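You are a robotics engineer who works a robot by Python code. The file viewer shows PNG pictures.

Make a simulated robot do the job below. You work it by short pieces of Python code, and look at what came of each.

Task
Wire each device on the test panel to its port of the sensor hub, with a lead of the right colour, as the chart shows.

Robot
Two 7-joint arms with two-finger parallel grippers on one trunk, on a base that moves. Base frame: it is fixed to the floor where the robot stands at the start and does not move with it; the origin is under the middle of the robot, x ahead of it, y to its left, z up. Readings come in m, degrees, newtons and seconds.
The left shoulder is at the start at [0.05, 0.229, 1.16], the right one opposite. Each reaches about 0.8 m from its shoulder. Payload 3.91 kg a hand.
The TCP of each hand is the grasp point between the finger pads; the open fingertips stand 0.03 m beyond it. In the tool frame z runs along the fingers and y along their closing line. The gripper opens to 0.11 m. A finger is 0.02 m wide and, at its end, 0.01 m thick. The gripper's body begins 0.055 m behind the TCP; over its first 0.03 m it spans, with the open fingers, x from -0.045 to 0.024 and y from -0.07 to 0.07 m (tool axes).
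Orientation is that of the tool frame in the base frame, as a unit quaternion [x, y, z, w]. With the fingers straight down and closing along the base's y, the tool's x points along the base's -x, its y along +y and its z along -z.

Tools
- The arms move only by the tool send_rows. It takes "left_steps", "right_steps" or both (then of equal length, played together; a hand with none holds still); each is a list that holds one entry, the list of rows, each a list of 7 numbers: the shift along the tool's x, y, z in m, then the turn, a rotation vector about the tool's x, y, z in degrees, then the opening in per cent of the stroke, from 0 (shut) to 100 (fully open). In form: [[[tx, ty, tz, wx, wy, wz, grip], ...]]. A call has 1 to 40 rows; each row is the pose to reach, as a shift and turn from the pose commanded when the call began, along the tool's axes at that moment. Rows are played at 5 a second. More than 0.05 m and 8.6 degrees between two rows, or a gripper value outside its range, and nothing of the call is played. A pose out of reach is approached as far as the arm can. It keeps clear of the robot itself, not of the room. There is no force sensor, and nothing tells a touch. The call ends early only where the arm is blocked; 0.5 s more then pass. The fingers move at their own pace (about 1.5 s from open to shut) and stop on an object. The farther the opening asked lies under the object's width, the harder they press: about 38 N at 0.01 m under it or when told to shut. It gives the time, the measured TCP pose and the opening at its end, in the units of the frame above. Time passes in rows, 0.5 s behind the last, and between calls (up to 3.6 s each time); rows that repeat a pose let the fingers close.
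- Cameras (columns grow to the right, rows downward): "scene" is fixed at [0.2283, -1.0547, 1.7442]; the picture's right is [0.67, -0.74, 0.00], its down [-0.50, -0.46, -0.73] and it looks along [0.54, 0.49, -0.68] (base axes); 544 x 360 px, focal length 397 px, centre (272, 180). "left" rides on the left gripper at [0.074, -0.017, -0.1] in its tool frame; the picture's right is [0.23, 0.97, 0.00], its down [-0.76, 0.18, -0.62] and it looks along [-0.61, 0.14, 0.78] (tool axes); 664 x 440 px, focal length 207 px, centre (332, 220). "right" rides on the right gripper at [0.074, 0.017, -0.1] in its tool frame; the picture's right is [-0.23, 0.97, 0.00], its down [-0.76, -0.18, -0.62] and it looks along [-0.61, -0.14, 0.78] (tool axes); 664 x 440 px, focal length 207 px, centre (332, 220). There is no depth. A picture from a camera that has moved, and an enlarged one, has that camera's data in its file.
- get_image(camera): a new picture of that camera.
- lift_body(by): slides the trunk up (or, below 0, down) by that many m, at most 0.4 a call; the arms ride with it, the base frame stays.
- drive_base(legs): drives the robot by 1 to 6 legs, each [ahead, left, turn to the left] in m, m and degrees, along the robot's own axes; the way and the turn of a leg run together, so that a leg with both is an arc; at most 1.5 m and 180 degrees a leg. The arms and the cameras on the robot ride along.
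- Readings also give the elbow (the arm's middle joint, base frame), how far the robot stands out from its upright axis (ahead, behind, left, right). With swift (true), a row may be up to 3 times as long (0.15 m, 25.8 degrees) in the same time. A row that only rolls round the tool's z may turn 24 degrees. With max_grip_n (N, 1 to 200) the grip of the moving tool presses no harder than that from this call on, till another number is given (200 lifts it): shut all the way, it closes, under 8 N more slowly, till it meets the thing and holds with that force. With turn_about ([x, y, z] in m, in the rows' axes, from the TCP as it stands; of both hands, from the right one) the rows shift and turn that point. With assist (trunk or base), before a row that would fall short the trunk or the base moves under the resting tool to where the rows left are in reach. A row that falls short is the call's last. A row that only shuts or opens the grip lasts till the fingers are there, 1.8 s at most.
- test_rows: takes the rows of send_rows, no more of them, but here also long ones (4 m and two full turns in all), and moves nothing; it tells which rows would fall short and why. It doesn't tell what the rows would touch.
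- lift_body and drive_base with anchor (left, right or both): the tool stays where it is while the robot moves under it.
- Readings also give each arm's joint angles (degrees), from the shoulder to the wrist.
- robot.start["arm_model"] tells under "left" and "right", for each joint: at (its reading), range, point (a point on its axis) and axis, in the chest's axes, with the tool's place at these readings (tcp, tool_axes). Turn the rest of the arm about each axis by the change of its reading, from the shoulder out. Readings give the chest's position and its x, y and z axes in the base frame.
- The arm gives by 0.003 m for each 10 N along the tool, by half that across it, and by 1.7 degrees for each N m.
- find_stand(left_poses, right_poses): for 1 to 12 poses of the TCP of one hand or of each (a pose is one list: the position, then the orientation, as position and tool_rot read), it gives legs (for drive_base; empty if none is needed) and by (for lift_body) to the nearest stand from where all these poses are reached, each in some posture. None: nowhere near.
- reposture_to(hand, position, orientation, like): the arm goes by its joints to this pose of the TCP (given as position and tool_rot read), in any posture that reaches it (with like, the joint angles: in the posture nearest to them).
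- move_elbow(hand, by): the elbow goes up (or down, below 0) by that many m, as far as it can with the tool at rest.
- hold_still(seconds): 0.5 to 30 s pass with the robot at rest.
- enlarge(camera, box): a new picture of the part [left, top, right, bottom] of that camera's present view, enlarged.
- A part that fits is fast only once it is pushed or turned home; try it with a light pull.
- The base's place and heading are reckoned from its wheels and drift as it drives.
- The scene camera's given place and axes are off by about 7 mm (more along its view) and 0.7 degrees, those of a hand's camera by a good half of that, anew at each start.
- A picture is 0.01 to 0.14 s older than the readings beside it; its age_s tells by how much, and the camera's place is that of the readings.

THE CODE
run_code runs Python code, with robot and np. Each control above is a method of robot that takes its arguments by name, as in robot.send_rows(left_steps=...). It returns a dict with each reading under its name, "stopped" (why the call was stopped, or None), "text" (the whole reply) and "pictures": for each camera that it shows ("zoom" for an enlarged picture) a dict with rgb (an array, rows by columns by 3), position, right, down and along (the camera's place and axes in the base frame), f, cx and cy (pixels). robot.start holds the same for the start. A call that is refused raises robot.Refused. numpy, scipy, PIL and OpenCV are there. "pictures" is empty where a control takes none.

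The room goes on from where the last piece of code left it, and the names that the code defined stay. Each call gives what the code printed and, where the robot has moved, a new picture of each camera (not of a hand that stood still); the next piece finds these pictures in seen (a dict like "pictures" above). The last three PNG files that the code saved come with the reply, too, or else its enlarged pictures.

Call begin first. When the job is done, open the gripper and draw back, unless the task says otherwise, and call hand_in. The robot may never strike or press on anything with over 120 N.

Request:
begin()

```text
The code runs in /workdir/runs/start0.
t: 0.0
left_position: [0.2837, -0.0471, 1.1356]
left_tool_rot: [0.0, 1.0, 0.0, 0.0]
left_width: 0.1101
left_joint angles: [120.1, 7.8, -85.3, 106.1, -58.9, 89.7, -80.4]
left_elbow: [0.3179, 0.2518, 1.3142]
right_position: [0.285, -0.3856, 1.1106]
right_tool_rot: [-0.001, 1.0, 0.0, 0.0]
right_width: 0.11
right_joint angles: [44.5, 93.0, -15.3, 125.1, -70.3, 112.2, -142.5]
right_elbow: [0.0571, -0.539, 1.1784]
trunk travel left (down, up): [-0.38, 0.123]
robot x, y, heading: [-0.0007, 0.0004, -0.1]
stands out: [0.383, 0.295, 0.304, 0.602]
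chest position: [-0.0001, -0.0002, 1.1595]
chest axes: [[1.0, 0.0, 0.0], [0.0, 1.0, 0.0], [0.0, 0.0, 1.0]]
at 0 s; pictures: scene, right, left
```

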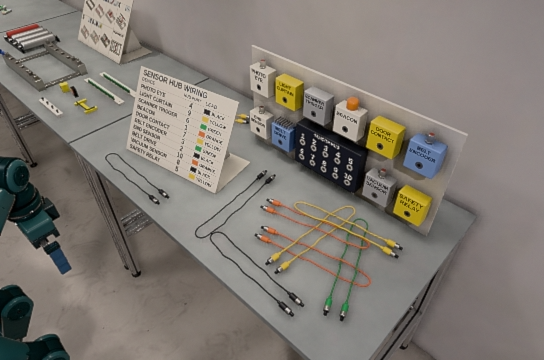

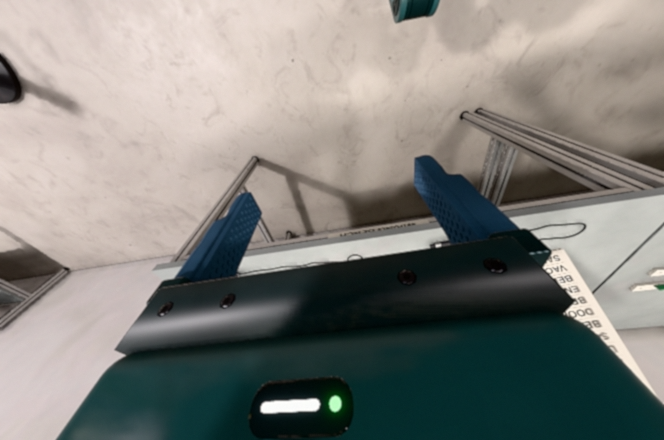

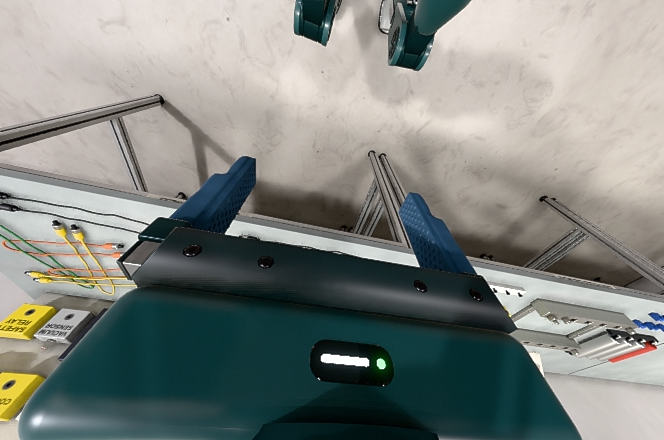

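```python
print(robot.start.keys())
print(robot.start['arm_model'])
a=robot.enlarge(camera='scene',box=[115,55,255,200])
b=robot.enlarge(camera='scene',box=[235,40,475,240])
c=robot.enlarge(camera='scene',box=[180,160,420,330])
print(a['text']); print(a['pictures']['zoom']['rgb'].shape)
for k,v in robot.start['pictures'].items():
    print(k,{kk:vv for kk,vv in v.items() if kk!='rgb'})
```

```text
dict_keys(['stopped', 'text', 't', 'left_position', 'left_tool_rot', 'left_width', 'left_joint angles', 'left_elbow', 'right_position', 'right_tool_rot', 'right_width', 'right_joint angles', 'right_elbow', 'trunk travel left (down, up)', 'robot x, y, heading', 'stands out', 'chest position', 'chest axes', 'pictures', 'arm_model'])
{'left': {'at': [120.14, 7.77, -85.27, 106.09, -58.92, 89.72, -80.45], 'range': [[-66.0, 170.0], [-23.0, 147.0], [-147.0, 147.0], [2.0, 144.0], [-164.0, 164.0], [-115.0, 115.0], [-172.0, 172.0]], 'point': [[0.05, 0.1646, 0.0], [0.05, 0.229, 0.0], [0.1297, 0.2416, 0.0463], [0.3171, 0.2512, 0.157], [0.3181, 0.1536, 0.1669], [0.2844, -0.0476, 0.166], [0.2845, -0.0476, 0.111]], 'axis': [[0.0, -1.0, 0.0], [-0.5021, 0.0, 0.8648], [-0.8569, -0.1353, -0.4975], [0.51, -0.0817, -0.8563], [0.1652, 0.9862, 0.0043], [0.9863, -0.1652, 0.0004], [-0.0003, 0.0007, 1.0]], 'slides': [False, False, False, False, False, False, False], 'tcp': [0.2845, -0.0477, -0.024], 'tool_axes': [[-1.0, -0.0007, -0.0003], [-0.0007, 1.0, -0.0007], [0.0003, -0.0007, -1.0]]}, 'right': {'at': [44.54, 92.96, -15.31, 125.13, -70.34, 112.24, -142.49], 'range': [[-66.0, 170.0], [-23.0, 147.0], [-147.0, 147.0], [2.0, 144.0], [-164.0, 164.0], [-115.0, 115.0], [-172.0, 172.0]], 'point': [[0.05, -0.1646, 0.0], [0.05, -0.229, 0.0], [0.0466, -0.3219, 0.0034], [0.0562, -0.5389, 0.0212], [0.1362, -0.5013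, 0.0637], [0.286, -0.3863, 0.1409], [0.286, -0.3863, 0.0859]], 'axis': [[0.0, -1.0, 0.0], [-0.7127, 0.0, -0.7015], [-0.0362, -0.9987, 0.0368], [-0.4875, 0.0498, 0.8717], [0.7343, 0.5635, 0.3785], [-0.6089, 0.7933, 0.0001], [-0.0001, 0.0001, -1.0]], 'slides': [False, False, False, False, False, False, False], 'tcp': [0.2859, -0.3863, -0.0491], 'tool_axes': [[-1.0, 0.0, 0.0001], [0.0, 1.0, 0.0001], [-0.0001, 0.0001, -1.0]]}}
2.48 times; it has an f, cx and cy of its own
(360, 544, 3)
scene {'position': array([ 0.2283, -1.0547,  1.7442]), 'right': array([ 0.6737, -0.739 ,  0.    ]), 'down': array([-0.5028, -0.4583, -0.733 ]), 'along': array([ 0.5417,  0.4938, -0.6803]), 'f': 397.2, 'cx': 272.0, 'cy': 180.0, 'age_s': 0.093}
right {'position': array([ 0.2133, -0.3695,  1.2111]), 'right': array([2.278e-01, 9.737e-01, 7.000e-04]), 'down': array([ 0.7612, -0.1786,  0.6234]), 'along': array([ 0.6072, -0.1415, -0.7818]), 'f': 207.4, 'cx': 332.0, 'cy': 220.0, 'age_s': 0.076}
left {'position': array([ 0.2113, -0.0638,  1.2359]), 'right': array([-2.286e-01,  9.735e-01, -8.000e-04]), 'down': array([0.7615, 0.1794, 0.6228]), 'along': array([ 0.6065,  0.1418, -0.7824]), 'f': 207.4, 'cx': 332.0, 'cy': 220.0, 'age_s': 0.076}
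at 0 s; pictures: 002_zoom.png, 003_zoom.png, 004_zoom.png
```

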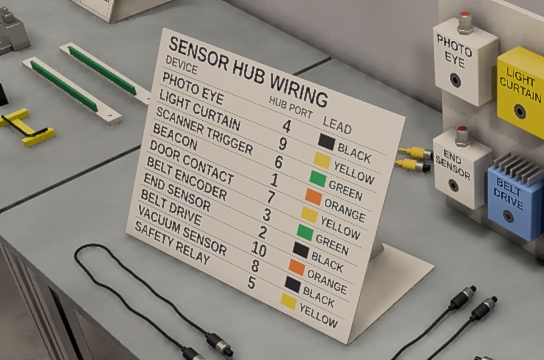

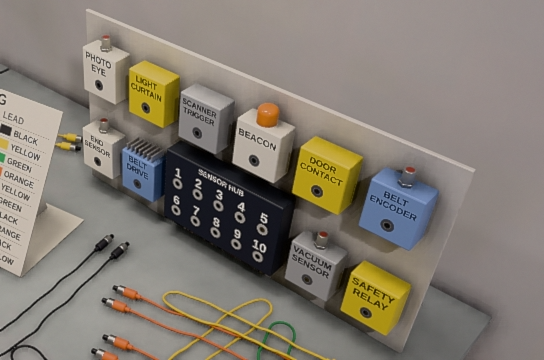

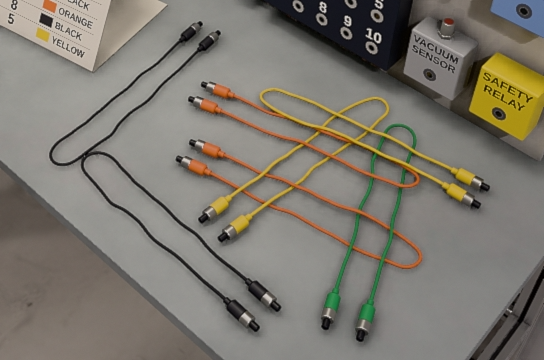

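```python
import time
a=robot.enlarge(camera='scene',box=[120,70,240,200])
b=robot.enlarge(camera='scene',box=[280,110,375,200])
c=robot.enlarge(camera='scene',box=[270,275,360,335])
import os; print(os.listdir('.'))
```

```text
['now.json', '.link', '.new', '.mark', '.shown', 'printed.txt', 'pics']
at 0 s; pictures: 005_zoom.png, 006_zoom.png, 007_zoom.png
```

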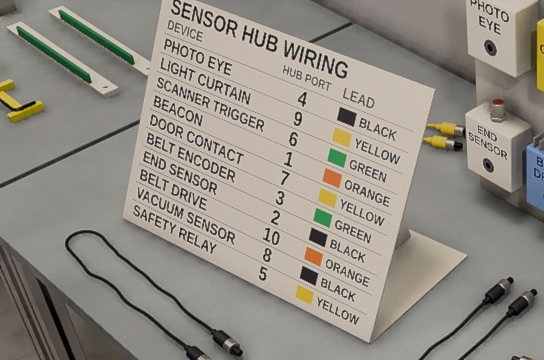

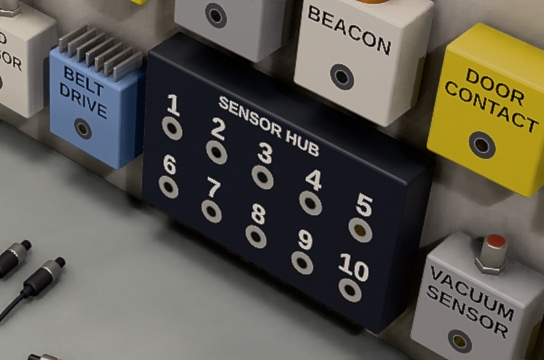

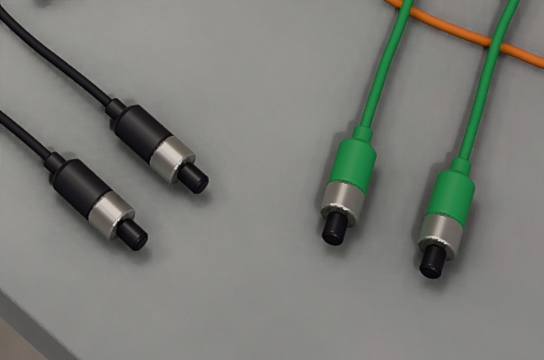

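```python
import numpy as np, cv2
from scipy.spatial.transform import Rotation as Rot
from PIL import Image
np.set_printoptions(precision=4,suppress=True,linewidth=150)
def ray(p,u,v):
    d=np.array(p['along'])+np.array(p['right'])*(u-p['cx'])/p['f']+np.array(p['down'])*(v-p['cy'])/p['f']
    return np.array(p['position'],float),d/np.linalg.norm(d)
def proj(p,X):
    d=np.array(X)-np.array(p['position'])
    z=d@p['along']
    return np.array([p['cx']+p['f']*(d@p['right'])/z,p['cy']+p['f']*(d@p['down'])/z]).T
def onz(p,u,v,z):
    o,d=ray(p,u,v); return o+d*(z-o[2])/d[2]
def onplane(p,u,v,P0,n):
    o,d=ray(p,u,v); return o+d*((np.array(P0)-o)@n)/(d@n)
def tri(rays):
    A=np.zeros((3,3));b=np.zeros(3)
    for o,d in rays:
        M=np.eye(3)-np.outer(d,d);A+=M;b+=M@o
    X=np.linalg.solve(A,b)
    return X,[round(float(np.linalg.norm(np.cross(X-o,d))),4) for o,d in rays]
S0=robot.start['pictures']
sc=S0['scene'];L=S0['left'];R=S0['right']
print(tri([ray(sc,268,262),ray(L,53,223)]))
print(tri([ray(sc,277,272),ray(L,72,226)]))
print(tri([ray(sc,407,213),ray(L,3,322)]))
print(tri([ray(sc,108,154),ray(R,585,227)]))
a=robot.enlarge(camera='left',box=[0,170,240,400])
a=robot.enlarge(camera='left',box=[440,240,664,400])
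```

```text
(array([ 0.6724, -0.6305,  0.8644]), [0.0111, 0.0111])
(array([ 0.7017, -0.643 ,  0.823 ]), [0.0032, 0.0032])
(array([ 1.0026, -0.8375,  0.9565]), [0.0003, 0.0003])
(array([0.651 , 0.1288, 0.8442]), [0.0023, 0.0023])
at 0 s; pictures: 008_zoom.png, 009_zoom.png
```

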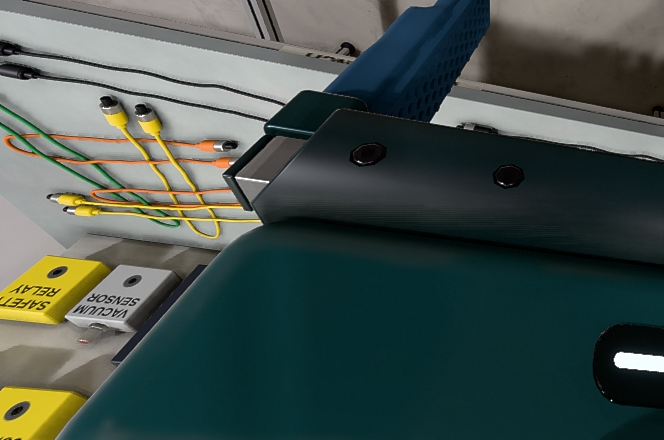

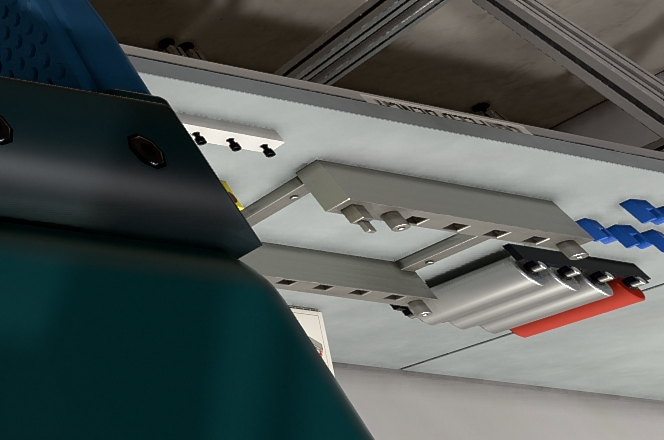

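```python
def topdown(pics,z,xr,yr,res=0.001,name=None,grid=0.1):
    xs=np.arange(xr[1],xr[0],-res);ys=np.arange(yr[1],yr[0],-res)
    X,Y=np.meshgrid(xs,ys,indexing='ij')
    P=np.stack([X,Y,np.full_like(X,z)],-1).reshape(-1,3)
    out=np.zeros(X.shape+(3,),np.uint8)
    for p in pics:
        uv=proj(p,P).reshape(X.shape+(2,)).astype(np.float32)
        im=cv2.remap(p['rgb'],uv[...,0]-0.5,uv[...,1]-0.5,cv2.INTER_CUBIC)
        h,w=p['rgb'].shape[:2]
        m=(uv[...,0]>1)&(uv[...,0]<w-1)&(uv[...,1]>1)&(uv[...,1]<h-1)&(((P-p['position'])@p['along']).reshape(X.shape)>0)
        out[m]=im[m]
    if grid:
        for x in np.arange(np.ceil(xr[0]/grid)*grid,xr[1],grid):
            r=int(round((xr[1]-x)/res)); cv2.line(out,(0,r),(12,r),(255,0,0),1); cv2.putText(out,'%.2f'%x,(14,r+4),0,0.4,(255,0,0),1)
        for y in np.arange(np.ceil(yr[0]/grid)*grid,yr[1],grid):
            c=int(round((yr[1]-y)/res)); cv2.line(out,(c,0),(c,12),(255,0,0),1); cv2.putText(out,'%.2f'%y,(c-18,24),0,0.4,(255,0,0),1)
        for x in np.arange(np.ceil(xr[0]/grid)*grid,xr[1],grid):
            for y in np.arange(np.ceil(yr[0]/grid)*grid,yr[1],grid):
                cv2.circle(out,(int(round((yr[1]-y)/res)),int(round((xr[1]-x)/res))),1,(255,0,0),-1)
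    if name: Image.fromarray(out).save(name)
    return out
def zoom(cam,box):
    return robot.enlarge(camera=cam,box=[int(round(b)) for b in box])['pictures']['zoom']
tiles=[sc]+[zoom('scene',[x,y,x+181,y+120]) for x in (60,200,340) for y in (20,130,240)]
o=topdown(tiles,0.85,(0.45,1.3),(-1.15,0.35),0.00125,'top.png')
```

```text
at 0 s; pictures: top.png
```

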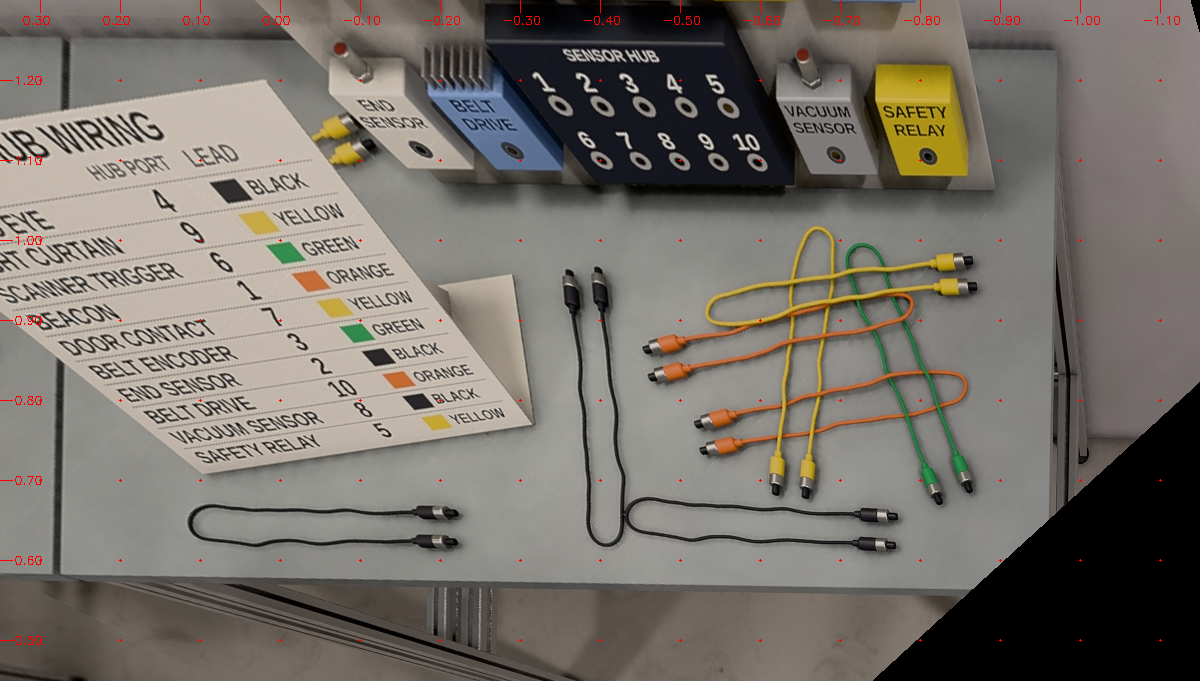

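```python
from scipy.spatial.transform import Slerp
ST={k:v for k,v in robot.start.items() if k!='pictures'}
CMD={};GR={'left':100,'right':100}
def upd(r):
    for k,v in r.items():
        if k not in('pictures',): ST[k]=v
    return r
def meas(h):
    return np.array(ST[h+'_position'],float),Rot.from_quat(ST[h+'_tool_rot'])
def sync(*hs):
    for h in (hs or ('left','right')): CMD[h]=meas(h)
sync()
R0=Rot.from_quat([0,1,0,0])
def ori(yaw=0,pitch=0,flip=False,roll=0):
    r=Rot.from_euler('z',yaw,degrees=True)*Rot.from_euler('x',roll,degrees=True)*Rot.from_euler('y',-pitch,degrees=True)*R0
    return r*Rot.from_euler('z',180,degrees=True) if flip else r
def mkrows(h,wps,step=0.035,astep=7.5):
    p0,r0=CMD[h];rows=[];pp,rp=p0,r0;g=GR[h]
    for w in wps:
        p=np.array(w[0],float) if w[0] is not None else pp
        r=w[1] if len(w)>1 and w[1] is not None else rp
        if len(w)>2 and w[2] is not None: g=w[2]
        st=w[3] if len(w)>3 else step
        n=max(1,int(np.ceil(np.linalg.norm(p-pp)/st)),int(np.ceil(np.degrees((rp.inv()*r).magnitude())/astep)))
        dv=(rp.inv()*r).as_rotvec()
        for i in range(1,n+1):
            rows.append((pp+(p-pp)*i/n,rp*Rot.from_rotvec(dv*i/n),g))
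        pp,rp=p,r
    return rows
def rel(h,rows):
    p0,r0=CMD[h]
    return [[float(x) for x in list(r0.inv().apply(p-p0))+list(np.degrees((r0.inv()*r).as_rotvec()))+[g]] for p,r,g in rows]
def play(h,rows,quiet=True,**kw):
    i=0
    while i<len(rows):
        ch=rows[i:i+40]
        # keep the turn from the call's start well under 180 degrees
        k=0
        while k<len(ch) and (CMD[h][1].inv()*ch[k][1]).magnitude()<np.radians(170): k+=1
        ch=ch[:k]
        r=upd(robot.send_rows(**{h+'_steps':[rel(h,ch)]},**kw))
        GR[h]=ch[-1][2]
        pm,rm=meas(h)
        e=np.linalg.norm(pm-ch[-1][0]);ea=np.degrees((rm.inv()*ch[-1][1]).magnitude())
        if r['stopped'] or e>0.015 or ea>5:
            print('!! STOP',r['stopped'],'err',round(e,4),round(ea,1));print(r['text']);sync(h);return False
        CMD[h]=(ch[-1][0],ch[-1][1]);i+=len(ch)
    if not quiet: print(h,'at',pm,'err mm',(pm-CMD[h][0])*1000,'ang %.2f'%ea,'w',ST[h+'_width'],'q',ST[h+'_joint angles'],'t',ST['t'])
    return True
def go(h,*wps,step=0.035,astep=7.5,quiet=False,**kw):
    return play(h,mkrows(h,wps,step,astep),quiet,**kw)
def test(h,*wps):
    rows=mkrows(h,wps,0.1,20)
    r=robot.test_rows(**{h+'_steps':[rel(h,rows)]});return r['text']
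def drive(*legs,**kw):
    r=upd(robot.drive_base(legs=[[float(x) for x in l] for l in legs],**kw));sync();print('base',ST['robot x, y, heading'],r['stopped']);return r
def lift(by,**kw):
    r=upd(robot.lift_body(by=float(by),**kw));sync();print('chest',ST['chest position'],r['stopped']);return r
def img(c):
    r=robot.get_image(camera=c);return r['pictures'][c]
r=lift(0.12);print(r['text'])
r=drive([0.2,-0.1,0]);print(r['text'])
print({k:v for k,v in r.items() if k not in('pictures','text')})
```

```text
chest [0.0002, 0.0003, 1.2782] None
t: 2.0
left_position: [0.2853, -0.0475, 1.254]
left_tool_rot: [0.0, 1.0, 0.0, 0.0]
left_width: 0.1101
left_joint angles: [120.2, 7.8, -85.3, 106.1, -58.9, 89.7, -80.5]
left_elbow: [0.3153, 0.2489, 1.4371]
right_position: [0.2866, -0.3864, 1.2297]
right_tool_rot: [-0.001, 1.0, 0.0, 0.0]
right_width: 0.11
right_joint angles: [43.6, 93.0, -14.4, 125.1, -70.3, 112.2, -142.6]
right_elbow: [0.0558, -0.537, 1.2988]
trunk travel left (down, up): [-0.5, 0.003]
robot x, y, heading: [-0.0007, 0.0004, -0.1]
stands out: [0.383, 0.295, 0.304, 0.602]
chest position: [0.0002, 0.0003, 1.2782]
chest axes: [[1.0, 0.0, -0.0003], [0.0, 1.0, 0.0001], [0.0003, -0.0001, 1.0]]
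base [0.2021, -0.0997, 0.3] None
t: 4.1
left_position: [0.488, -0.1452, 1.2552]
left_tool_rot: [-0.002, 1.0, 0.001, 0.0]
left_width: 0.1101
left_joint angles: [120.3, 7.8, -85.3, 106.0, -58.8, 89.7, -80.5]
left_elbow: [0.5171, 0.1522, 1.4334]
right_position: [0.4896, -0.4852, 1.2308]
right_tool_rot: [-0.002, 1.0, -0.001, 0.001]
right_width: 0.11
right_joint angles: [43.7, 93.0, -14.3, 125.1, -70.2, 112.3, -142.5]
right_elbow: [0.2603, -0.6363, 1.3006]
trunk travel left (down, up): [-0.498, 0.005]
robot x, y, heading: [0.2021, -0.0997, 0.3]
stands out: [0.383, 0.295, 0.304, 0.602]
chest position: [0.2039, -0.0976, 1.2784]
chest axes: [[1.0, 0.0027, -0.0005], [-0.0027, 1.0, 0.0001], [0.0005, -0.0001, 1.0]]
{'stopped': None, 't': 4.1, 'left_position': [0.488, -0.1452, 1.2552], 'left_tool_rot': [-0.002, 1.0, 0.001, 0.0], 'left_width': 0.1101, 'left_joint angles': [120.3, 7.8, -85.3, 106.0, -58.8, 89.7, -80.5], 'left_elbow': [0.5171, 0.1522, 1.4334], 'right_position': [0.4896, -0.4852, 1.2308], 'right_tool_rot': [-0.002, 1.0, -0.001, 0.001], 'right_width': 0.11, 'right_joint angles': [43.7, 93.0, -14.3, 125.1, -70.2, 112.3, -142.5], 'right_elbow': [0.2603, -0.6363, 1.3006], 'trunk travel left (down, up)': [-0.498, 0.005], 'robot x, y, heading': [0.2021, -0.0997, 0.3], 'stands out': [0.383, 0.295, 0.304, 0.602], 'chest position': [0.2039, -0.0976, 1.2784], 'chest axes': [[1.0, 0.0027, -0.0005], [-0.0027, 1.0, 0.0001], [0.0005, -0.0001, 1.0]]}
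at 4 s; pictures: scene, right, left
```

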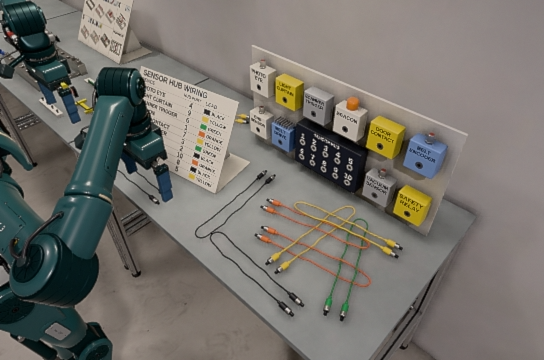

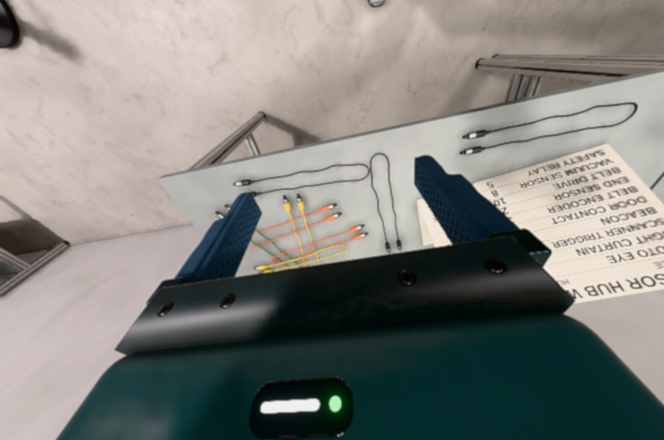

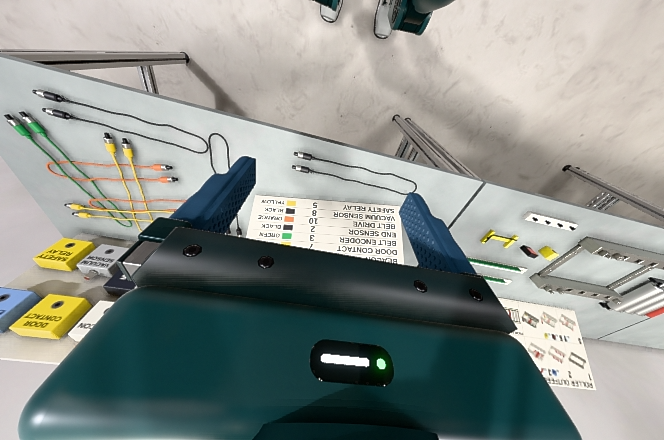

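```python
AM=robot.start['arm_model']
def fk(h,q,full=False):
    m=AM[h];Rm=np.eye(3);t=np.zeros(3);pts=[];axs=[]
    for i in range(7):
        a=np.array(m['axis'][i]);a=a/np.linalg.norm(a);p=np.array(m['point'][i])
        pts.append(Rm@p+t);axs.append(Rm@a)
        Ri=Rot.from_rotvec(a*np.radians(q[i]-m['at'][i])).as_matrix()
        t=Rm@(p-Ri@p)+t;Rm=Rm@Ri
    P=Rm@np.array(m['tcp'])+t;T=Rm@np.array(m['tool_axes']).T
    return (P,T,np.array(pts),np.array(axs)) if full else (P,T)
def chest():
    return np.array(ST['chest position']),np.array(ST['chest axes']).T
for h in('left','right'):
    P,T=fk(h,ST[h+'_joint angles']);c,C=chest();print(c+C@P,ST[h+'_position'],Rot.from_matrix(C@T).as_quat())
def ik(h,p,r,q0,c=None,C=None,it=80,margin=3):
    if c is None: c,C=chest()
    if C is None: C=np.eye(3)
    pt=C.T@(np.array(p)-c);Tt=C.T@r.as_matrix();q=np.array(q0,float);rg=np.array(AM[h]['range'])
    for k in range(it):
        P,T,pts,axs=fk(h,q,True)
        e=np.r_[pt-P,0.2*Rot.from_matrix(Tt@T.T).as_rotvec()]
        if np.linalg.norm(e)<2e-4: break
        J=np.vstack([np.cross(axs,P-pts).T,0.2*axs.T])
        w=np.ones(7)
        for _ in range(3):
            Jw=J*w;dq=w*(Jw.T@np.linalg.solve(Jw@Jw.T+4e-4*np.eye(6),e))
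            bad=((q<=rg[:,0]+margin+1e-6)&(dq<0))|((q>=rg[:,1]-margin-1e-6)&(dq>0))
            if not bad.any():break
            w[bad]=0
        dq=np.degrees(dq);dq*=min(1,20/np.abs(dq).max())
        q=np.clip(q+dq,rg[:,0]+margin,rg[:,1]-margin)
    return q,np.linalg.norm(e)
s=seen
print('chart top corners',tri([ray(s['scene'],239,99),ray(S0['scene'],239,99)])[0] if False else '')
print(tri([ray(s['scene'],215,194),ray(s['left'],255,195)]))
print(tri([ray(s['scene'],239,99),ray(s['right'],530,306)]))
print(tri([ray(s['scene'],293,296),ray(s['left'],50,111)]),tri([ray(s['scene'],344,310),ray(s['left'],18,123)]))
print(onplane(sc,239,99,[0.77,-0.315,0.85],np.array([0.145,-0.989,0])),onplane(sc,141,66,[0.71,0.095,0.85],np.array([-0.145,-0.989,0])),onplane(sc,239,99,[0.77,-0.315,0.85],np.array([-0.145,0.989,0])))
print(onplane(sc,239,99,[0.77,-0.315,0.85],np.array([0.145,0.989,0])))
print(test('left',([0.80,-0.1,1.33],ori(0,10))))
```

```text
[ 0.4888 -0.1445  1.2551] [0.488, -0.1452, 1.2552] [-0.0023  1.     -0.0006  0.0001]
[ 0.4906 -0.483   1.23  ] [0.4896, -0.4852, 1.2308] [-0.0018  1.      0.0002  0.0001]
chart top corners 
(array([ 0.7754, -0.3065,  0.8386]), [0.0008, 0.0008])
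(array([ 1.0937, -0.0694,  0.9892]), [0.04, 0.04])
(array([ 0.6513, -0.7367,  0.8564]), [0.0039, 0.0039]) (array([ 0.7114, -0.8488,  0.8373]), [0.0078, 0.0078])
[ 0.9189 -0.2932  1.121 ] [0.8323 0.0771 1.1322] [ 0.9189 -0.2932  1.121 ]
[ 0.884  -0.3317  1.1525]
every row is in reach
at 4 s; pictures: scene
```

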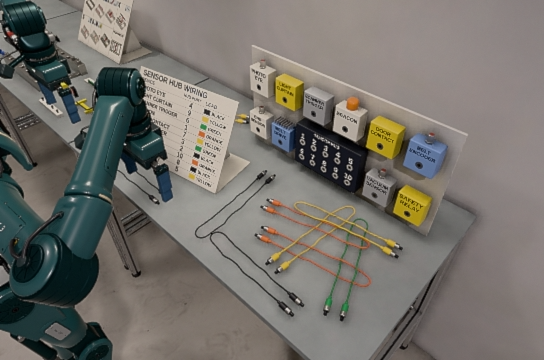

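```python
print(test('left',([0.70,-0.05,1.33],ori(0,10)),([0.90,0.0,1.33],ori(0,20))))
go('left',([0.70,-0.05,1.33],ori(0,10)))
p1=img('left');Image.fromarray(p1['rgb'][::-1,::-1]).save('a.png')
go('left',([0.90,0.0,1.33],ori(0,20)))
p2=img('left')
print(ST['text'])
```

```text
left hand would fall short: row 6 (row 6: the arm is stretched; short by 0.04 m and 2.0 degrees; no clear posture reaches the last pose from here; it does with the base 0.1 m ahead and 0.0 to the left; it does with the tool turned by [0.0, -30.0, 0.0] degrees about the base axes; with assist the robot looks for a place from which the rows are in reach)
left at [ 0.6987 -0.0493  1.3318] err mm [-1.3  0.7  1.8] ang 0.16 w 0.1101 q [119.5, 15.6, -88.7, 74.2, -73.4, 101.3, -119.8] t 6.0
!! STOP None err 0.0423 2.0
t: 7.6
left_position: [0.8592, -0.0112, 1.3286]
left_tool_rot: [0.003, 0.988, 0.0, 0.157]
left_width: 0.1101
left_joint angles: [113.1, -10.9, -96.4, 5.4, -82.2, 94.3, -164.1]
left_elbow: [0.5313, 0.0538, 1.3944]
left hand out of reach, approached as far as the arm can: row 5 (row 5: joint 4 at its end (1 is at the shoulder); short by 0.006 m and 0.0 degrees)
right_position: [0.4894, -0.4851, 1.2311]
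right_tool_rot: [-0.002, 1.0, -0.001, 0.001]
right_width: 0.11
right_joint angles: [43.7, 92.8, -14.2, 125.0, -70.2, 112.6, -142.4]
right_elbow: [0.2569, -0.6344, 1.3002]
left joints allow a turn about the tool's z of: [10.0, -330.0]
trunk travel left (down, up): [-0.498, 0.005]
robot x, y, heading: [0.2025, -0.0999, 0.3]
stands out: [0.681, 0.295, 0.295, 0.602]
chest position: [0.2031, -0.0981, 1.2782]
chest axes: [[1.0, 0.0027, 0.0001], [-0.0027, 1.0, -0.0001], [-0.0001, 0.0001, 1.0]]
t: 7.6
left_position: [0.8592, -0.0112, 1.3286]
left_tool_rot: [0.003, 0.988, 0.0, 0.157]
left_width: 0.1101
left_joint angles: [113.1, -10.9, -96.4, 5.4, -82.2, 94.3, -164.1]
left_elbow: [0.5313, 0.0538, 1.3944]
left hand out of reach, approached as far as the arm can: row 5 (row 5: joint 4 at its end (1 is at the shoulder); short by 0.006 m and 0.0 degrees)
right_position: [0.4894, -0.4851, 1.2311]
right_tool_rot: [-0.002, 1.0, -0.001, 0.001]
right_width: 0.11
right_joint angles: [43.7, 92.8, -14.2, 125.0, -70.2, 112.6, -142.4]
right_elbow: [0.2569, -0.6344, 1.3002]
left joints allow a turn about the tool's z of: [10.0, -330.0]
trunk travel left (down, up): [-0.498, 0.005]
robot x, y, heading: [0.2025, -0.0999, 0.3]
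stands out: [0.681, 0.295, 0.295, 0.602]
chest position: [0.2031, -0.0981, 1.2782]
chest axes: [[1.0, 0.0027, 0.0001], [-0.0027, 1.0, -0.0001], [-0.0001, 0.0001, 1.0]]
at 8 s; pictures: scene, left, a.png
```

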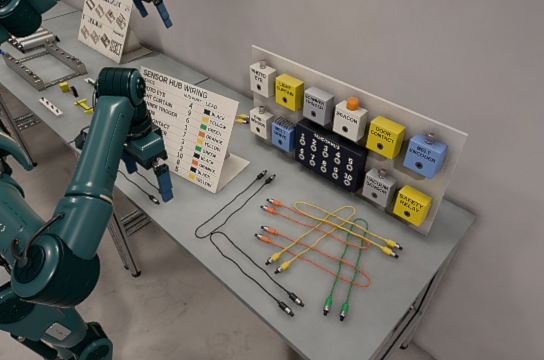

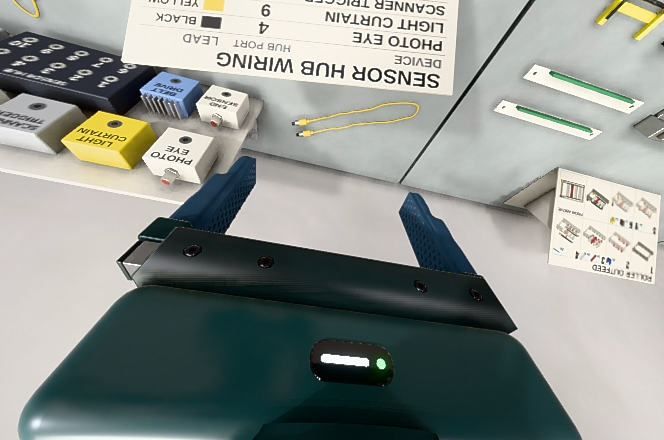

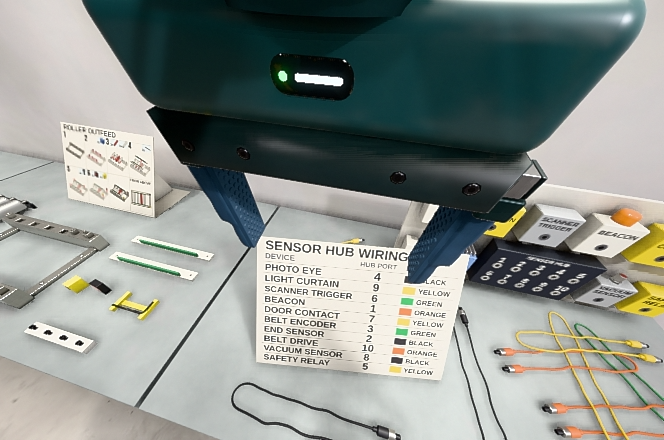

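```python
go('left',([0.83,0.0,1.30],ori(0,15)))
p,r=CMD['left']
w=[(p,r*Rot.from_euler('z',-a,degrees=True)) for a in (60,120,165)]
print(test('left',*w))
go('left',*w)
```

```text
left at [0.8309 0.001  1.2992] err mm [ 0.9  1.  -0.8] ang 0.65 w 0.1101 q [112.6, 8.7, -94.0, 44.1, -82.7, 92.9, -144.3] t 8.7
every row is in reach
left at [ 0.8311 -0.0008  1.3013] err mm [ 1.1 -0.8  1.3] ang 0.36 w 0.1101 q [113.7, 8.2, -96.7, 43.2, -79.9, 92.3, 20.0] t 13.8
at 14 s; pictures: scene, left
```

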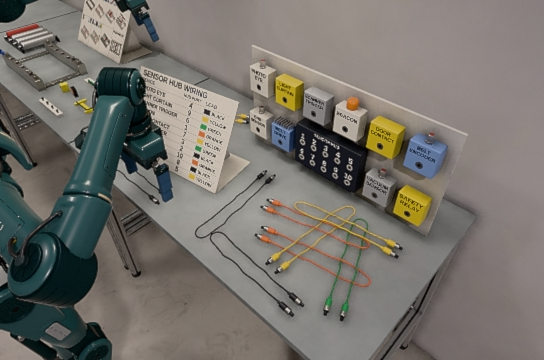

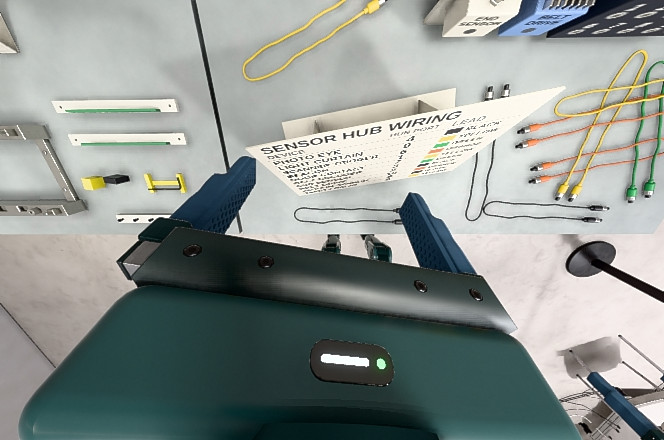

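```python
p3=img('left')
w=[([0.66,0.10,1.25],ori(0,-30)*Rot.from_euler('z',-165,degrees=True))]
print(test('left',*w))
go('left',*w)
a=zoom('scene',[0,120,180,360])
```

```text
every row is in reach
left at [0.6591 0.0999 1.2513] err mm [-0.9 -0.1  1.3] ang 0.20 w 0.1101 q [118.9, 28.8, -114.4, 71.0, -44.2, 113.2, 25.7] t 15.5
at 15 s; pictures: scene, left, 037_zoom.png
```

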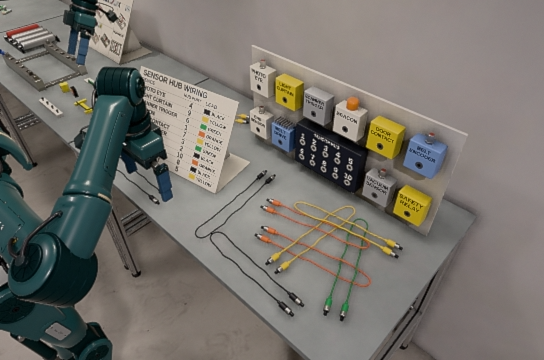

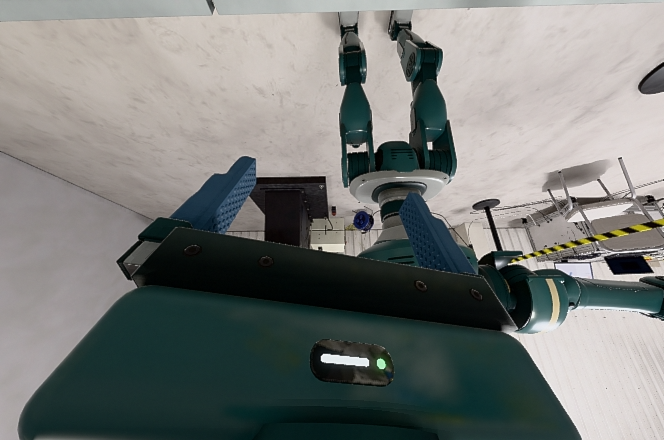

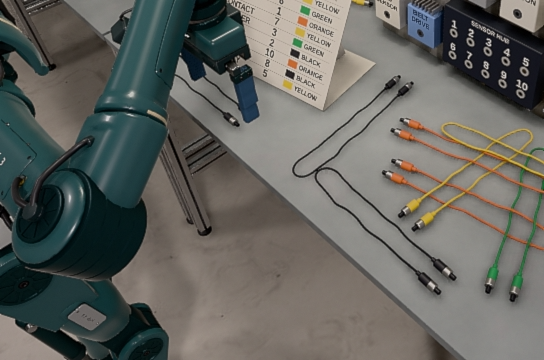

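```python
go('left',([0.62,0.15,1.30],ori(-90,10)))
drive([0.15,0,0])
w=[([1.0,0.10,1.28],ori(-70,35))]
print(test('left',*w))
print(ST['text'])
```

```text
left at [0.62   0.1486 1.3005] err mm [ 0.  -1.4  0.5] ang 0.70 w 0.1101 q [143.6, 51.3, -122.6, 99.2, -49.9, 90.4, 131.5] t 18.9
base [0.3543, -0.1019, 0.7] None
every row is in reach
t: 20.8
left_position: [0.7697, 0.1536, 1.3015]
left_tool_rot: [0.7, 0.708, -0.063, 0.065]
left_width: 0.1101
left_joint angles: [143.6, 51.3, -122.6, 99.1, -49.9, 90.5, 131.2]
left_elbow: [0.532, 0.3652, 1.4404]
right_position: [0.6429, -0.4826, 1.2305]
right_tool_rot: [-0.005, 1.0, 0.0, 0.0]
right_width: 0.11
right_joint angles: [43.6, 93.1, -14.3, 125.1, -70.2, 112.2, -142.6]
right_elbow: [0.4151, -0.6381, 1.3016]
trunk travel left (down, up): [-0.499, 0.004]
robot x, y, heading: [0.3543, -0.1019, 0.7]
stands out: [0.488, 0.295, 0.533, 0.602]
chest position: [0.3534, -0.0969, 1.2795]
chest axes: [[1.0, 0.0082, 0.0004], [-0.0082, 1.0, 0.0], [-0.0004, 0.0, 1.0]]
at 21 s; pictures: scene, right, left
```

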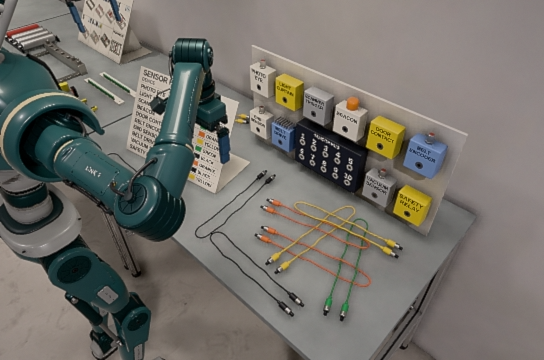

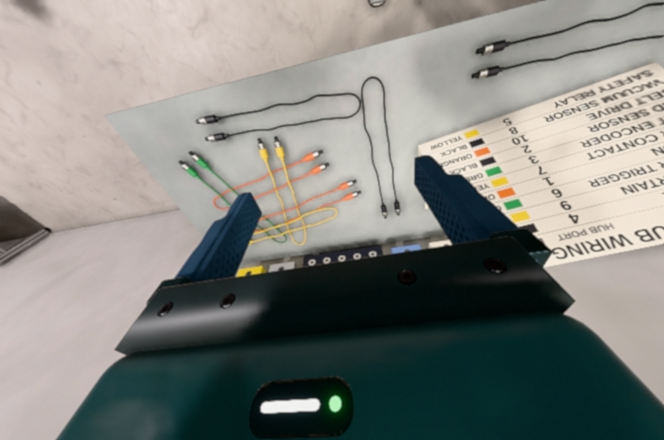

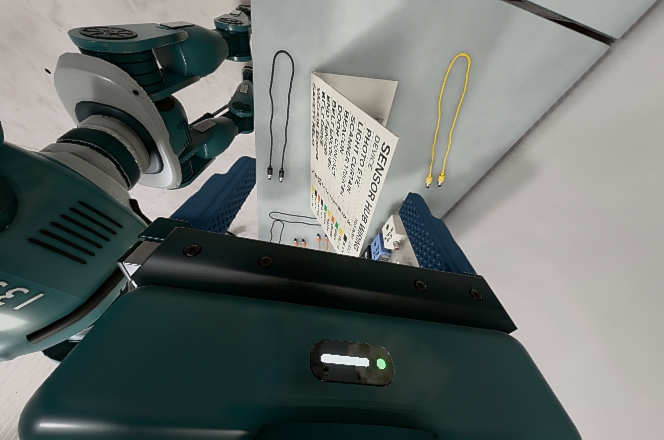

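```python
p4=seen['left']
w=[([0.97,0.10,1.30],ori(-90,20)),([1.03,0.05,1.27],ori(-90,20,roll=0)*Rot.from_euler('x',0,degrees=True))]
print(test('left',*w))
rr=Rot.from_euler('y',-25,degrees=True)*ori(-90,25)
w=[([0.97,0.10,1.30],rr),([1.09,0.05,1.28],rr)]
print(test('left',*w))
go('left',*w)
```

```text
left hand would fall short: row 4 (row 4: the arm is stretched; short by 0.063 m and 0.0 degrees; no clear posture reaches the last pose from here; it does with the base 0.1 m ahead and 0.0 to the left; it does with the tool turned by [0.0, -28.0, 10.0] degrees about the base axes; with assist the robot looks for a place from which the rows are in reach)
left hand would fall short: row 5 (row 5: the arm is stretched; short by 0.028 m and 0.0 degrees; no clear posture reaches the last pose from here; it does with the base 0.1 m ahead and 0.0 to the left; it does with the tool turned by [-5.0, -27.0, 11.0] degrees about the base axes; with assist the robot looks for a place from which the rows are in reach)
!! STOP None err 0.0274 0.1
t: 23.5
left_position: [1.0653, 0.0614, 1.2836]
left_tool_rot: [0.708, 0.641, 0.0, 0.298]
left_width: 0.1101
left_joint angles: [106.3, 2.9, -113.6, 5.6, -41.3, 79.4, 86.9]
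left_elbow: [0.7034, 0.1317, 1.3595]
left hand out of reach, approached as far as the arm can: row 10 (row 10: the arm is stretched; short by 0.03 m and 0.0 degrees)
right_position: [0.6429, -0.4814, 1.23]
right_tool_rot: [-0.005, 1.0, 0.0, 0.0]
right_width: 0.11
right_joint angles: [43.4, 93.6, -14.6, 125.2, -70.2, 111.5, -142.8]
right_elbow: [0.4115, -0.6366, 1.3042]
left joints allow a turn about the tool's z of: [260.0, -80.0]
trunk travel left (down, up): [-0.499, 0.004]
robot x, y, heading: [0.3546, -0.1019, 0.7]
stands out: [0.784, 0.295, 0.295, 0.602]
chest position: [0.3542, -0.0975, 1.2802]
chest axes: [[1.0, 0.0082, -0.0002], [-0.0082, 1.0, 0.0], [0.0002, 0.0, 1.0]]
at 23 s; pictures: scene, left
```

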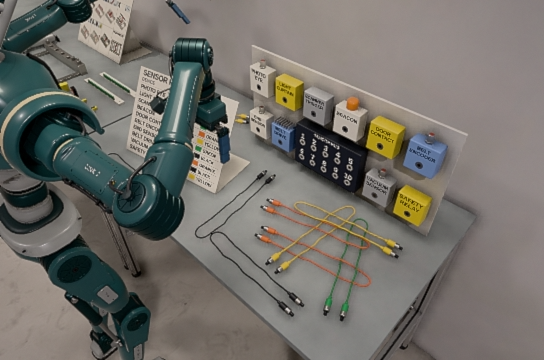

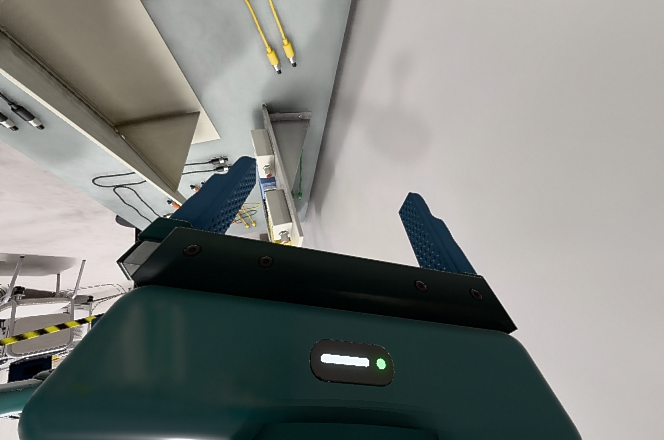

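```python
p5=seen['left']
z5=zoom('left',[220,90,400,250])
print(z5['position'])
for uv in [(301,157),(301,197),(265,108),(310,115),(312,200),(352,0)]: print(uv,onz(p5,*uv,0.845))
```

```text
[1.0228 0.1703 1.331 ]
(301, 157) [ 1.201  -0.3963  0.845 ]
(301, 197) [ 1.2215 -0.6691  0.845 ]
(265, 108) [ 1.0932 -0.2017  0.845 ]
(310, 115) [ 1.2145 -0.2289  0.845 ]
(312, 200) [ 1.2817 -0.7177  0.845 ]
(352, 0) [1.2683 0.0137 0.845 ]
at 23 s; pictures: 047_zoom.png
```

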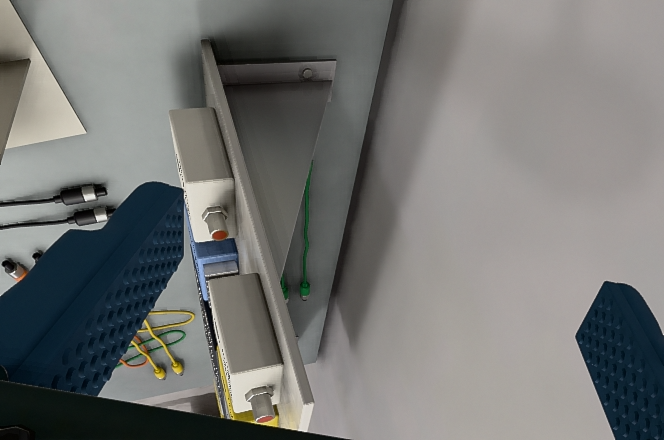

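```python
for uv in [(591,258),(566,265),(615,252),(590,241),(590,277)]: print(uv,onz(p3,*uv,0.01))
go('left',([0.80,0.13,1.28],ori(-45,20)),([0.68,0.13,1.22],ori(0,30)))
drive([0,-0.40,-0.7])
print(ST['text'])
```

```text
(591, 258) [-0.122  -2.0531  0.01  ]
(566, 265) [-0.1849 -1.8809  0.01  ]
(615, 252) [-0.0701 -2.2168  0.01  ]
(590, 241) [ 0.036  -1.9723  0.01  ]
(590, 277) [-0.3132 -2.1334  0.01  ]
!! STOP None err 0.1248 44.5
t: 26.3
left_position: [0.7908, 0.1299, 1.2775]
left_tool_rot: [0.365, 0.914, -0.065, 0.165]
left_width: 0.1101
left_joint angles: [159.4, 44.7, -146.2, 109.0, -46.2, 61.4, 172.7]
left_elbow: [0.4945, 0.3436, 1.4867]
left hand out of reach, approached as far as the arm can: row 9 (row 9: joint 3, 7 at its end (1 is at the shoulder); short by 0.015 m and 5.0 degrees)
right_position: [0.6424, -0.4816, 1.2302]
right_tool_rot: [-0.005, 1.0, 0.0, 0.0]
right_width: 0.11
right_joint angles: [43.1, 93.2, -13.9, 125.1, -70.2, 112.1, -142.6]
right_elbow: [0.4171, -0.6392, 1.3013]
left joints allow a turn about the tool's z of: [360.0, 0.0]
trunk travel left (down, up): [-0.499, 0.004]
robot x, y, heading: [0.3546, -0.1019, 0.7]
stands out: [0.498, 0.295, 0.514, 0.602]
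chest position: [0.3538, -0.097, 1.2799]
chest axes: [[1.0, 0.0082, 0.0003], [-0.0082, 1.0, 0.0001], [-0.0003, -0.0001, 1.0]]
base [0.3567, -0.4935, 0.1] None
t: 30.2
left_position: [0.7967, -0.2742, 1.2765]
left_tool_rot: [0.368, 0.913, -0.065, 0.164]
left_width: 0.1101
left_joint angles: [159.3, 44.7, -146.2, 109.0, -46.3, 61.4, 172.7]
left_elbow: [0.5021, -0.0593, 1.4868]
right_position: [0.6421, -0.8838, 1.2307]
right_tool_rot: [0.0, 1.0, 0.0, 0.0]
right_width: 0.11
right_joint angles: [43.1, 93.3, -13.9, 125.1, -70.1, 112.0, -142.6]
right_elbow: [0.4128, -1.0341, 1.2992]
trunk travel left (down, up): [-0.499, 0.004]
robot x, y, heading: [0.3567, -0.4935, 0.1]
stands out: [0.499, 0.295, 0.514, 0.602]
chest position: [0.3575, -0.498, 1.2796]
chest axes: [[1.0, 0.0011, 0.0], [-0.0011, 1.0, 0.0001], [0.0, -0.0001, 1.0]]
at 30 s; pictures: scene, right, left
```

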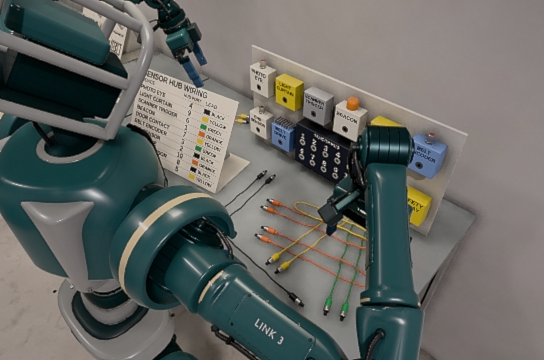

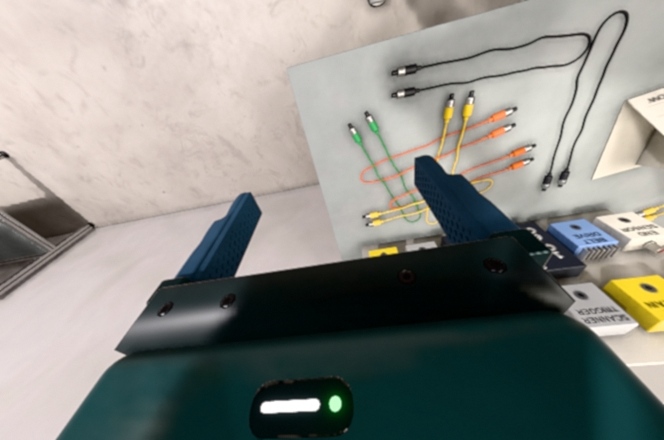

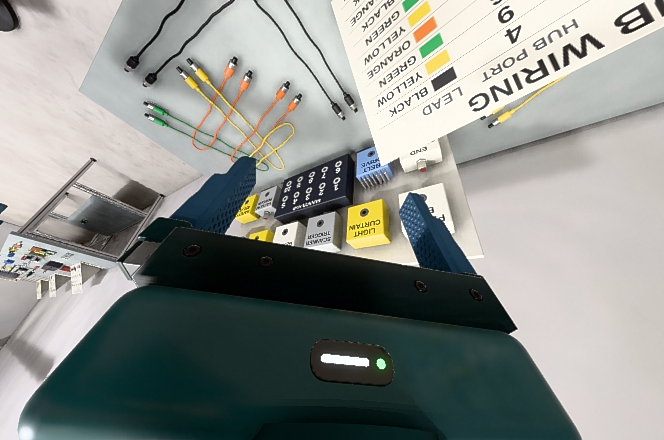

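```python
class Stop(Exception): pass
_play=play
def play(h,rows,quiet=True,**kw):
    if not _play(h,rows,quiet,**kw): raise Stop()
    return True
rng=np.random.default_rng(0)
def iks(h,p,r,c=None,C=None,n=30):
    rg=np.array(AM[h]['range']);out=[]
    for i in range(n):
        q,e=ik(h,p,r,rng.uniform(rg[:,0],rg[:,1]),c,C)
        if e<1e-3:
            mg=np.minimum(q-rg[:,0],rg[:,1]-q).min()
            cc,CC=(chest() if c is None else (c,np.eye(3) if C is None else C))
            out.append((mg,q,cc+CC@fk(h,q,True)[2][3]))
    out.sort(key=lambda x:-x[0]);return out
tg=[('hub6',[0.98,-0.45,0.94],0),('end',[0.98,-0.25,0.94],0),('safety',[0.98,-0.82,0.94],0),('photo',[0.98,-0.25,1.1],0),('enc',[0.98,-0.82,1.1],0),
 ('K2',[0.93,-0.38,0.88],0),('K3',[0.64,-0.74,0.88],-90),('O1',[0.85,-0.49,0.88],90),('Y1',[0.72,-0.64,0.88],180),('G1',[0.71,-0.83,0.88],-160),('Y2',[0.96,-0.83,0.88],-90),('K1',[0.64,-0.2,0.88],-90)]
for c in ([0.38,-0.72,1.26],):
  for nm,p,yw in tg:
    s=iks('left',p,ori(yw,30),np.array(c),n=25)
    for br in (1,-1):
        t=[x for x in s if np.sign(x[1][5])==br]
        print(nm,br,(round(t[0][0]),t[0][1].round(0),t[0][2].round(2)) if t else None)
zr=zoom('right',[420,80,560,180])
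```

```text
hub6 1 (43, array([  79.,   45., -101.,   83., -121.,   49., -127.]), array([ 0.66, -0.28,  1.21]))
hub6 -1 (50, array([ 52.,  42., -59.,  83.,  44., -65.,  38.]), array([ 0.63, -0.3 ,  1.12]))
code6:31: RuntimeWarning: divide by zero encountered in scalar divide
  dq=np.degrees(dq);dq*=min(1,20/np.abs(dq).max())
end 1 (18, array([ 68.,  -5.,  85.,  64., 138.,  69., 113.]), array([ 0.72, -0.5 ,  1.15]))
end -1 (60, array([ 48.,  53., -48.,  64.,  64., -55.,   4.]), array([ 0.59, -0.25,  1.14]))
safety 1 (9, array([  78.,  -14., -105.,   43., -119.,   60., -109.]), array([ 0.72, -0.59,  1.19]))
safety -1 (9, array([ 74., -14., -98.,  43.,  54., -63.,  69.]), array([ 0.72, -0.58,  1.18]))
photo 1 (20, array([ 72.,  -3.,  61.,  73., 143.,  93., 125.]), array([ 0.73, -0.49,  1.17]))
photo -1 (47, array([ 76.,  62., -68.,  73.,  76., -68.,   9.]), array([ 0.59, -0.22,  1.23]))
enc 1 (13, array([  87.,  -10.,  -83.,   54., -124.,   81., -116.]), array([ 0.73, -0.56,  1.24]))
enc -1 (13, array([  99.,  -10., -104.,   54.,   78.,  -70.,   69.]), array([ 0.73, -0.57,  1.3 ]))
K2 1 (20, array([  30.,   46.,  -40.,   86., -140.,   59., -152.]), array([ 0.55, -0.28,  1.07]))
K2 -1 (58, array([ 40.,  52., -57.,  86.,  45., -53.,  35.]), array([ 0.57, -0.26,  1.11]))
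K3 1 (21, array([  79.,   21., -126.,  120., -140.,   36., -147.]), array([ 0.72, -0.39,  1.19]))
K3 -1 (24, array([  71.,   25., -118.,  120.,   43.,  -41.,   23.]), array([ 0.7 , -0.37,  1.16]))
O1 1 (14, array([  62.,   30.,  -88.,   84., -130.,  101.,  -33.]), array([ 0.68, -0.35,  1.13]))
O1 -1 (8, array([  51.,   28.,  -72.,   84.,   38., -107.,  140.]), array([ 0.65, -0.36,  1.09]))
Y1 1 (33, array([  70.,   24., -102.,   88.,  -81.,   82.,   63.]), array([ 0.7 , -0.38,  1.15]))
Y1 -1 (22, array([  58.,   25.,  -86.,   88.,   88.,  -93., -116.]), array([ 0.68, -0.38,  1.11]))
G1 1 (19, array([  46.,   -4.,  -70.,   69., -109.,   94.,   86.]), array([ 0.66, -0.53,  1.05]))
G1 -1 (12, array([  37.,   -9.,  -56.,   69.,   56., -103.,  -99.]), array([ 0.62, -0.55,  1.02]))
Y2 1 None
Y2 -1 None
K1 1 (53, array([ 49.,  92., -94.,  81., -45.,  59.,  53.]), array([ 0.44, -0.18,  1.25]))
K1 -1 (29, array([  55.,   92., -100.,   81.,  135.,  -59., -126.]), array([ 0.44, -0.18,  1.25]))
at 30 s; pictures: 051_zoom.png
```

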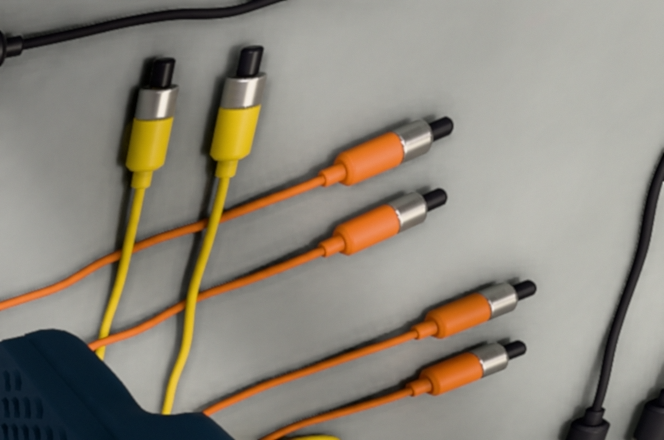

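```python
for uv in [(93,228),(2,153),(320,185)]: print(uv,onz(seen['right'],*uv,0.0))
for uv in [(289,69),(320,185)]: print(uv,onz(seen['right'],*uv,0.845))
drive([0.02,-0.22,0])
def repo(h,p,r,like):
    rr=upd(robot.reposture_to(hand=h,position=[float(x) for x in p],orientation=[float(x) for x in r.as_quat()],like=[float(x) for x in like]))
    sync(h);print(rr['stopped'],ST[h+'_position'],ST[h+'_joint angles'],ST['t'])
P=[0.78,-0.50,1.25]
for s in iks('left',P,ori(0,30),n=40):
    if s[1][5]<0: print(round(s[0]),s[1].round(0),s[2].round(2))
```

```text
(93, 228) [ 1.2283 -3.0941  0.    ]
(2, 153) [ 0.5705 -3.0752  0.    ]
(320, 185) [ 1.2666 -1.1169  0.    ]
(289, 69) [ 0.5709 -0.9504  0.845 ]
(320, 185) [ 0.8235 -0.9579  0.845 ]
base [0.3748, -0.6974, 0.2] stopped in leg 1: the robot was blocked (the scanner: something stands in the base's way); the commanded pose is now the measured one
14 [-26. 131.  49. 130.  98. -65.  71.] [ 0.53 -0.25  1.47]
14 [ 130.   57. -103.  130.   91.  -82.   73.] [ 0.57 -0.22  1.39]
14 [-33. 128.  57. 130.  95. -71.  72.] [ 0.54 -0.24  1.44]
3 [-12. 144.  31. 130. 108. -49.  67.] [ 0.49 -0.3   1.53]
3 [-12. 144.  31. 130. 108. -49.  66.] [ 0.49 -0.3   1.53]
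3 [  82.   49.  -50.  130.   77. -112.   69.] [ 0.64 -0.25  1.26]
3 [-63. 123.  91. 130.  88. -89.  72.] [ 0.59 -0.22  1.36]
3 [-12. 144.  31. 130. 108. -49.  67.] [ 0.49 -0.3   1.53]
at 37 s; pictures: scene, right, left
```

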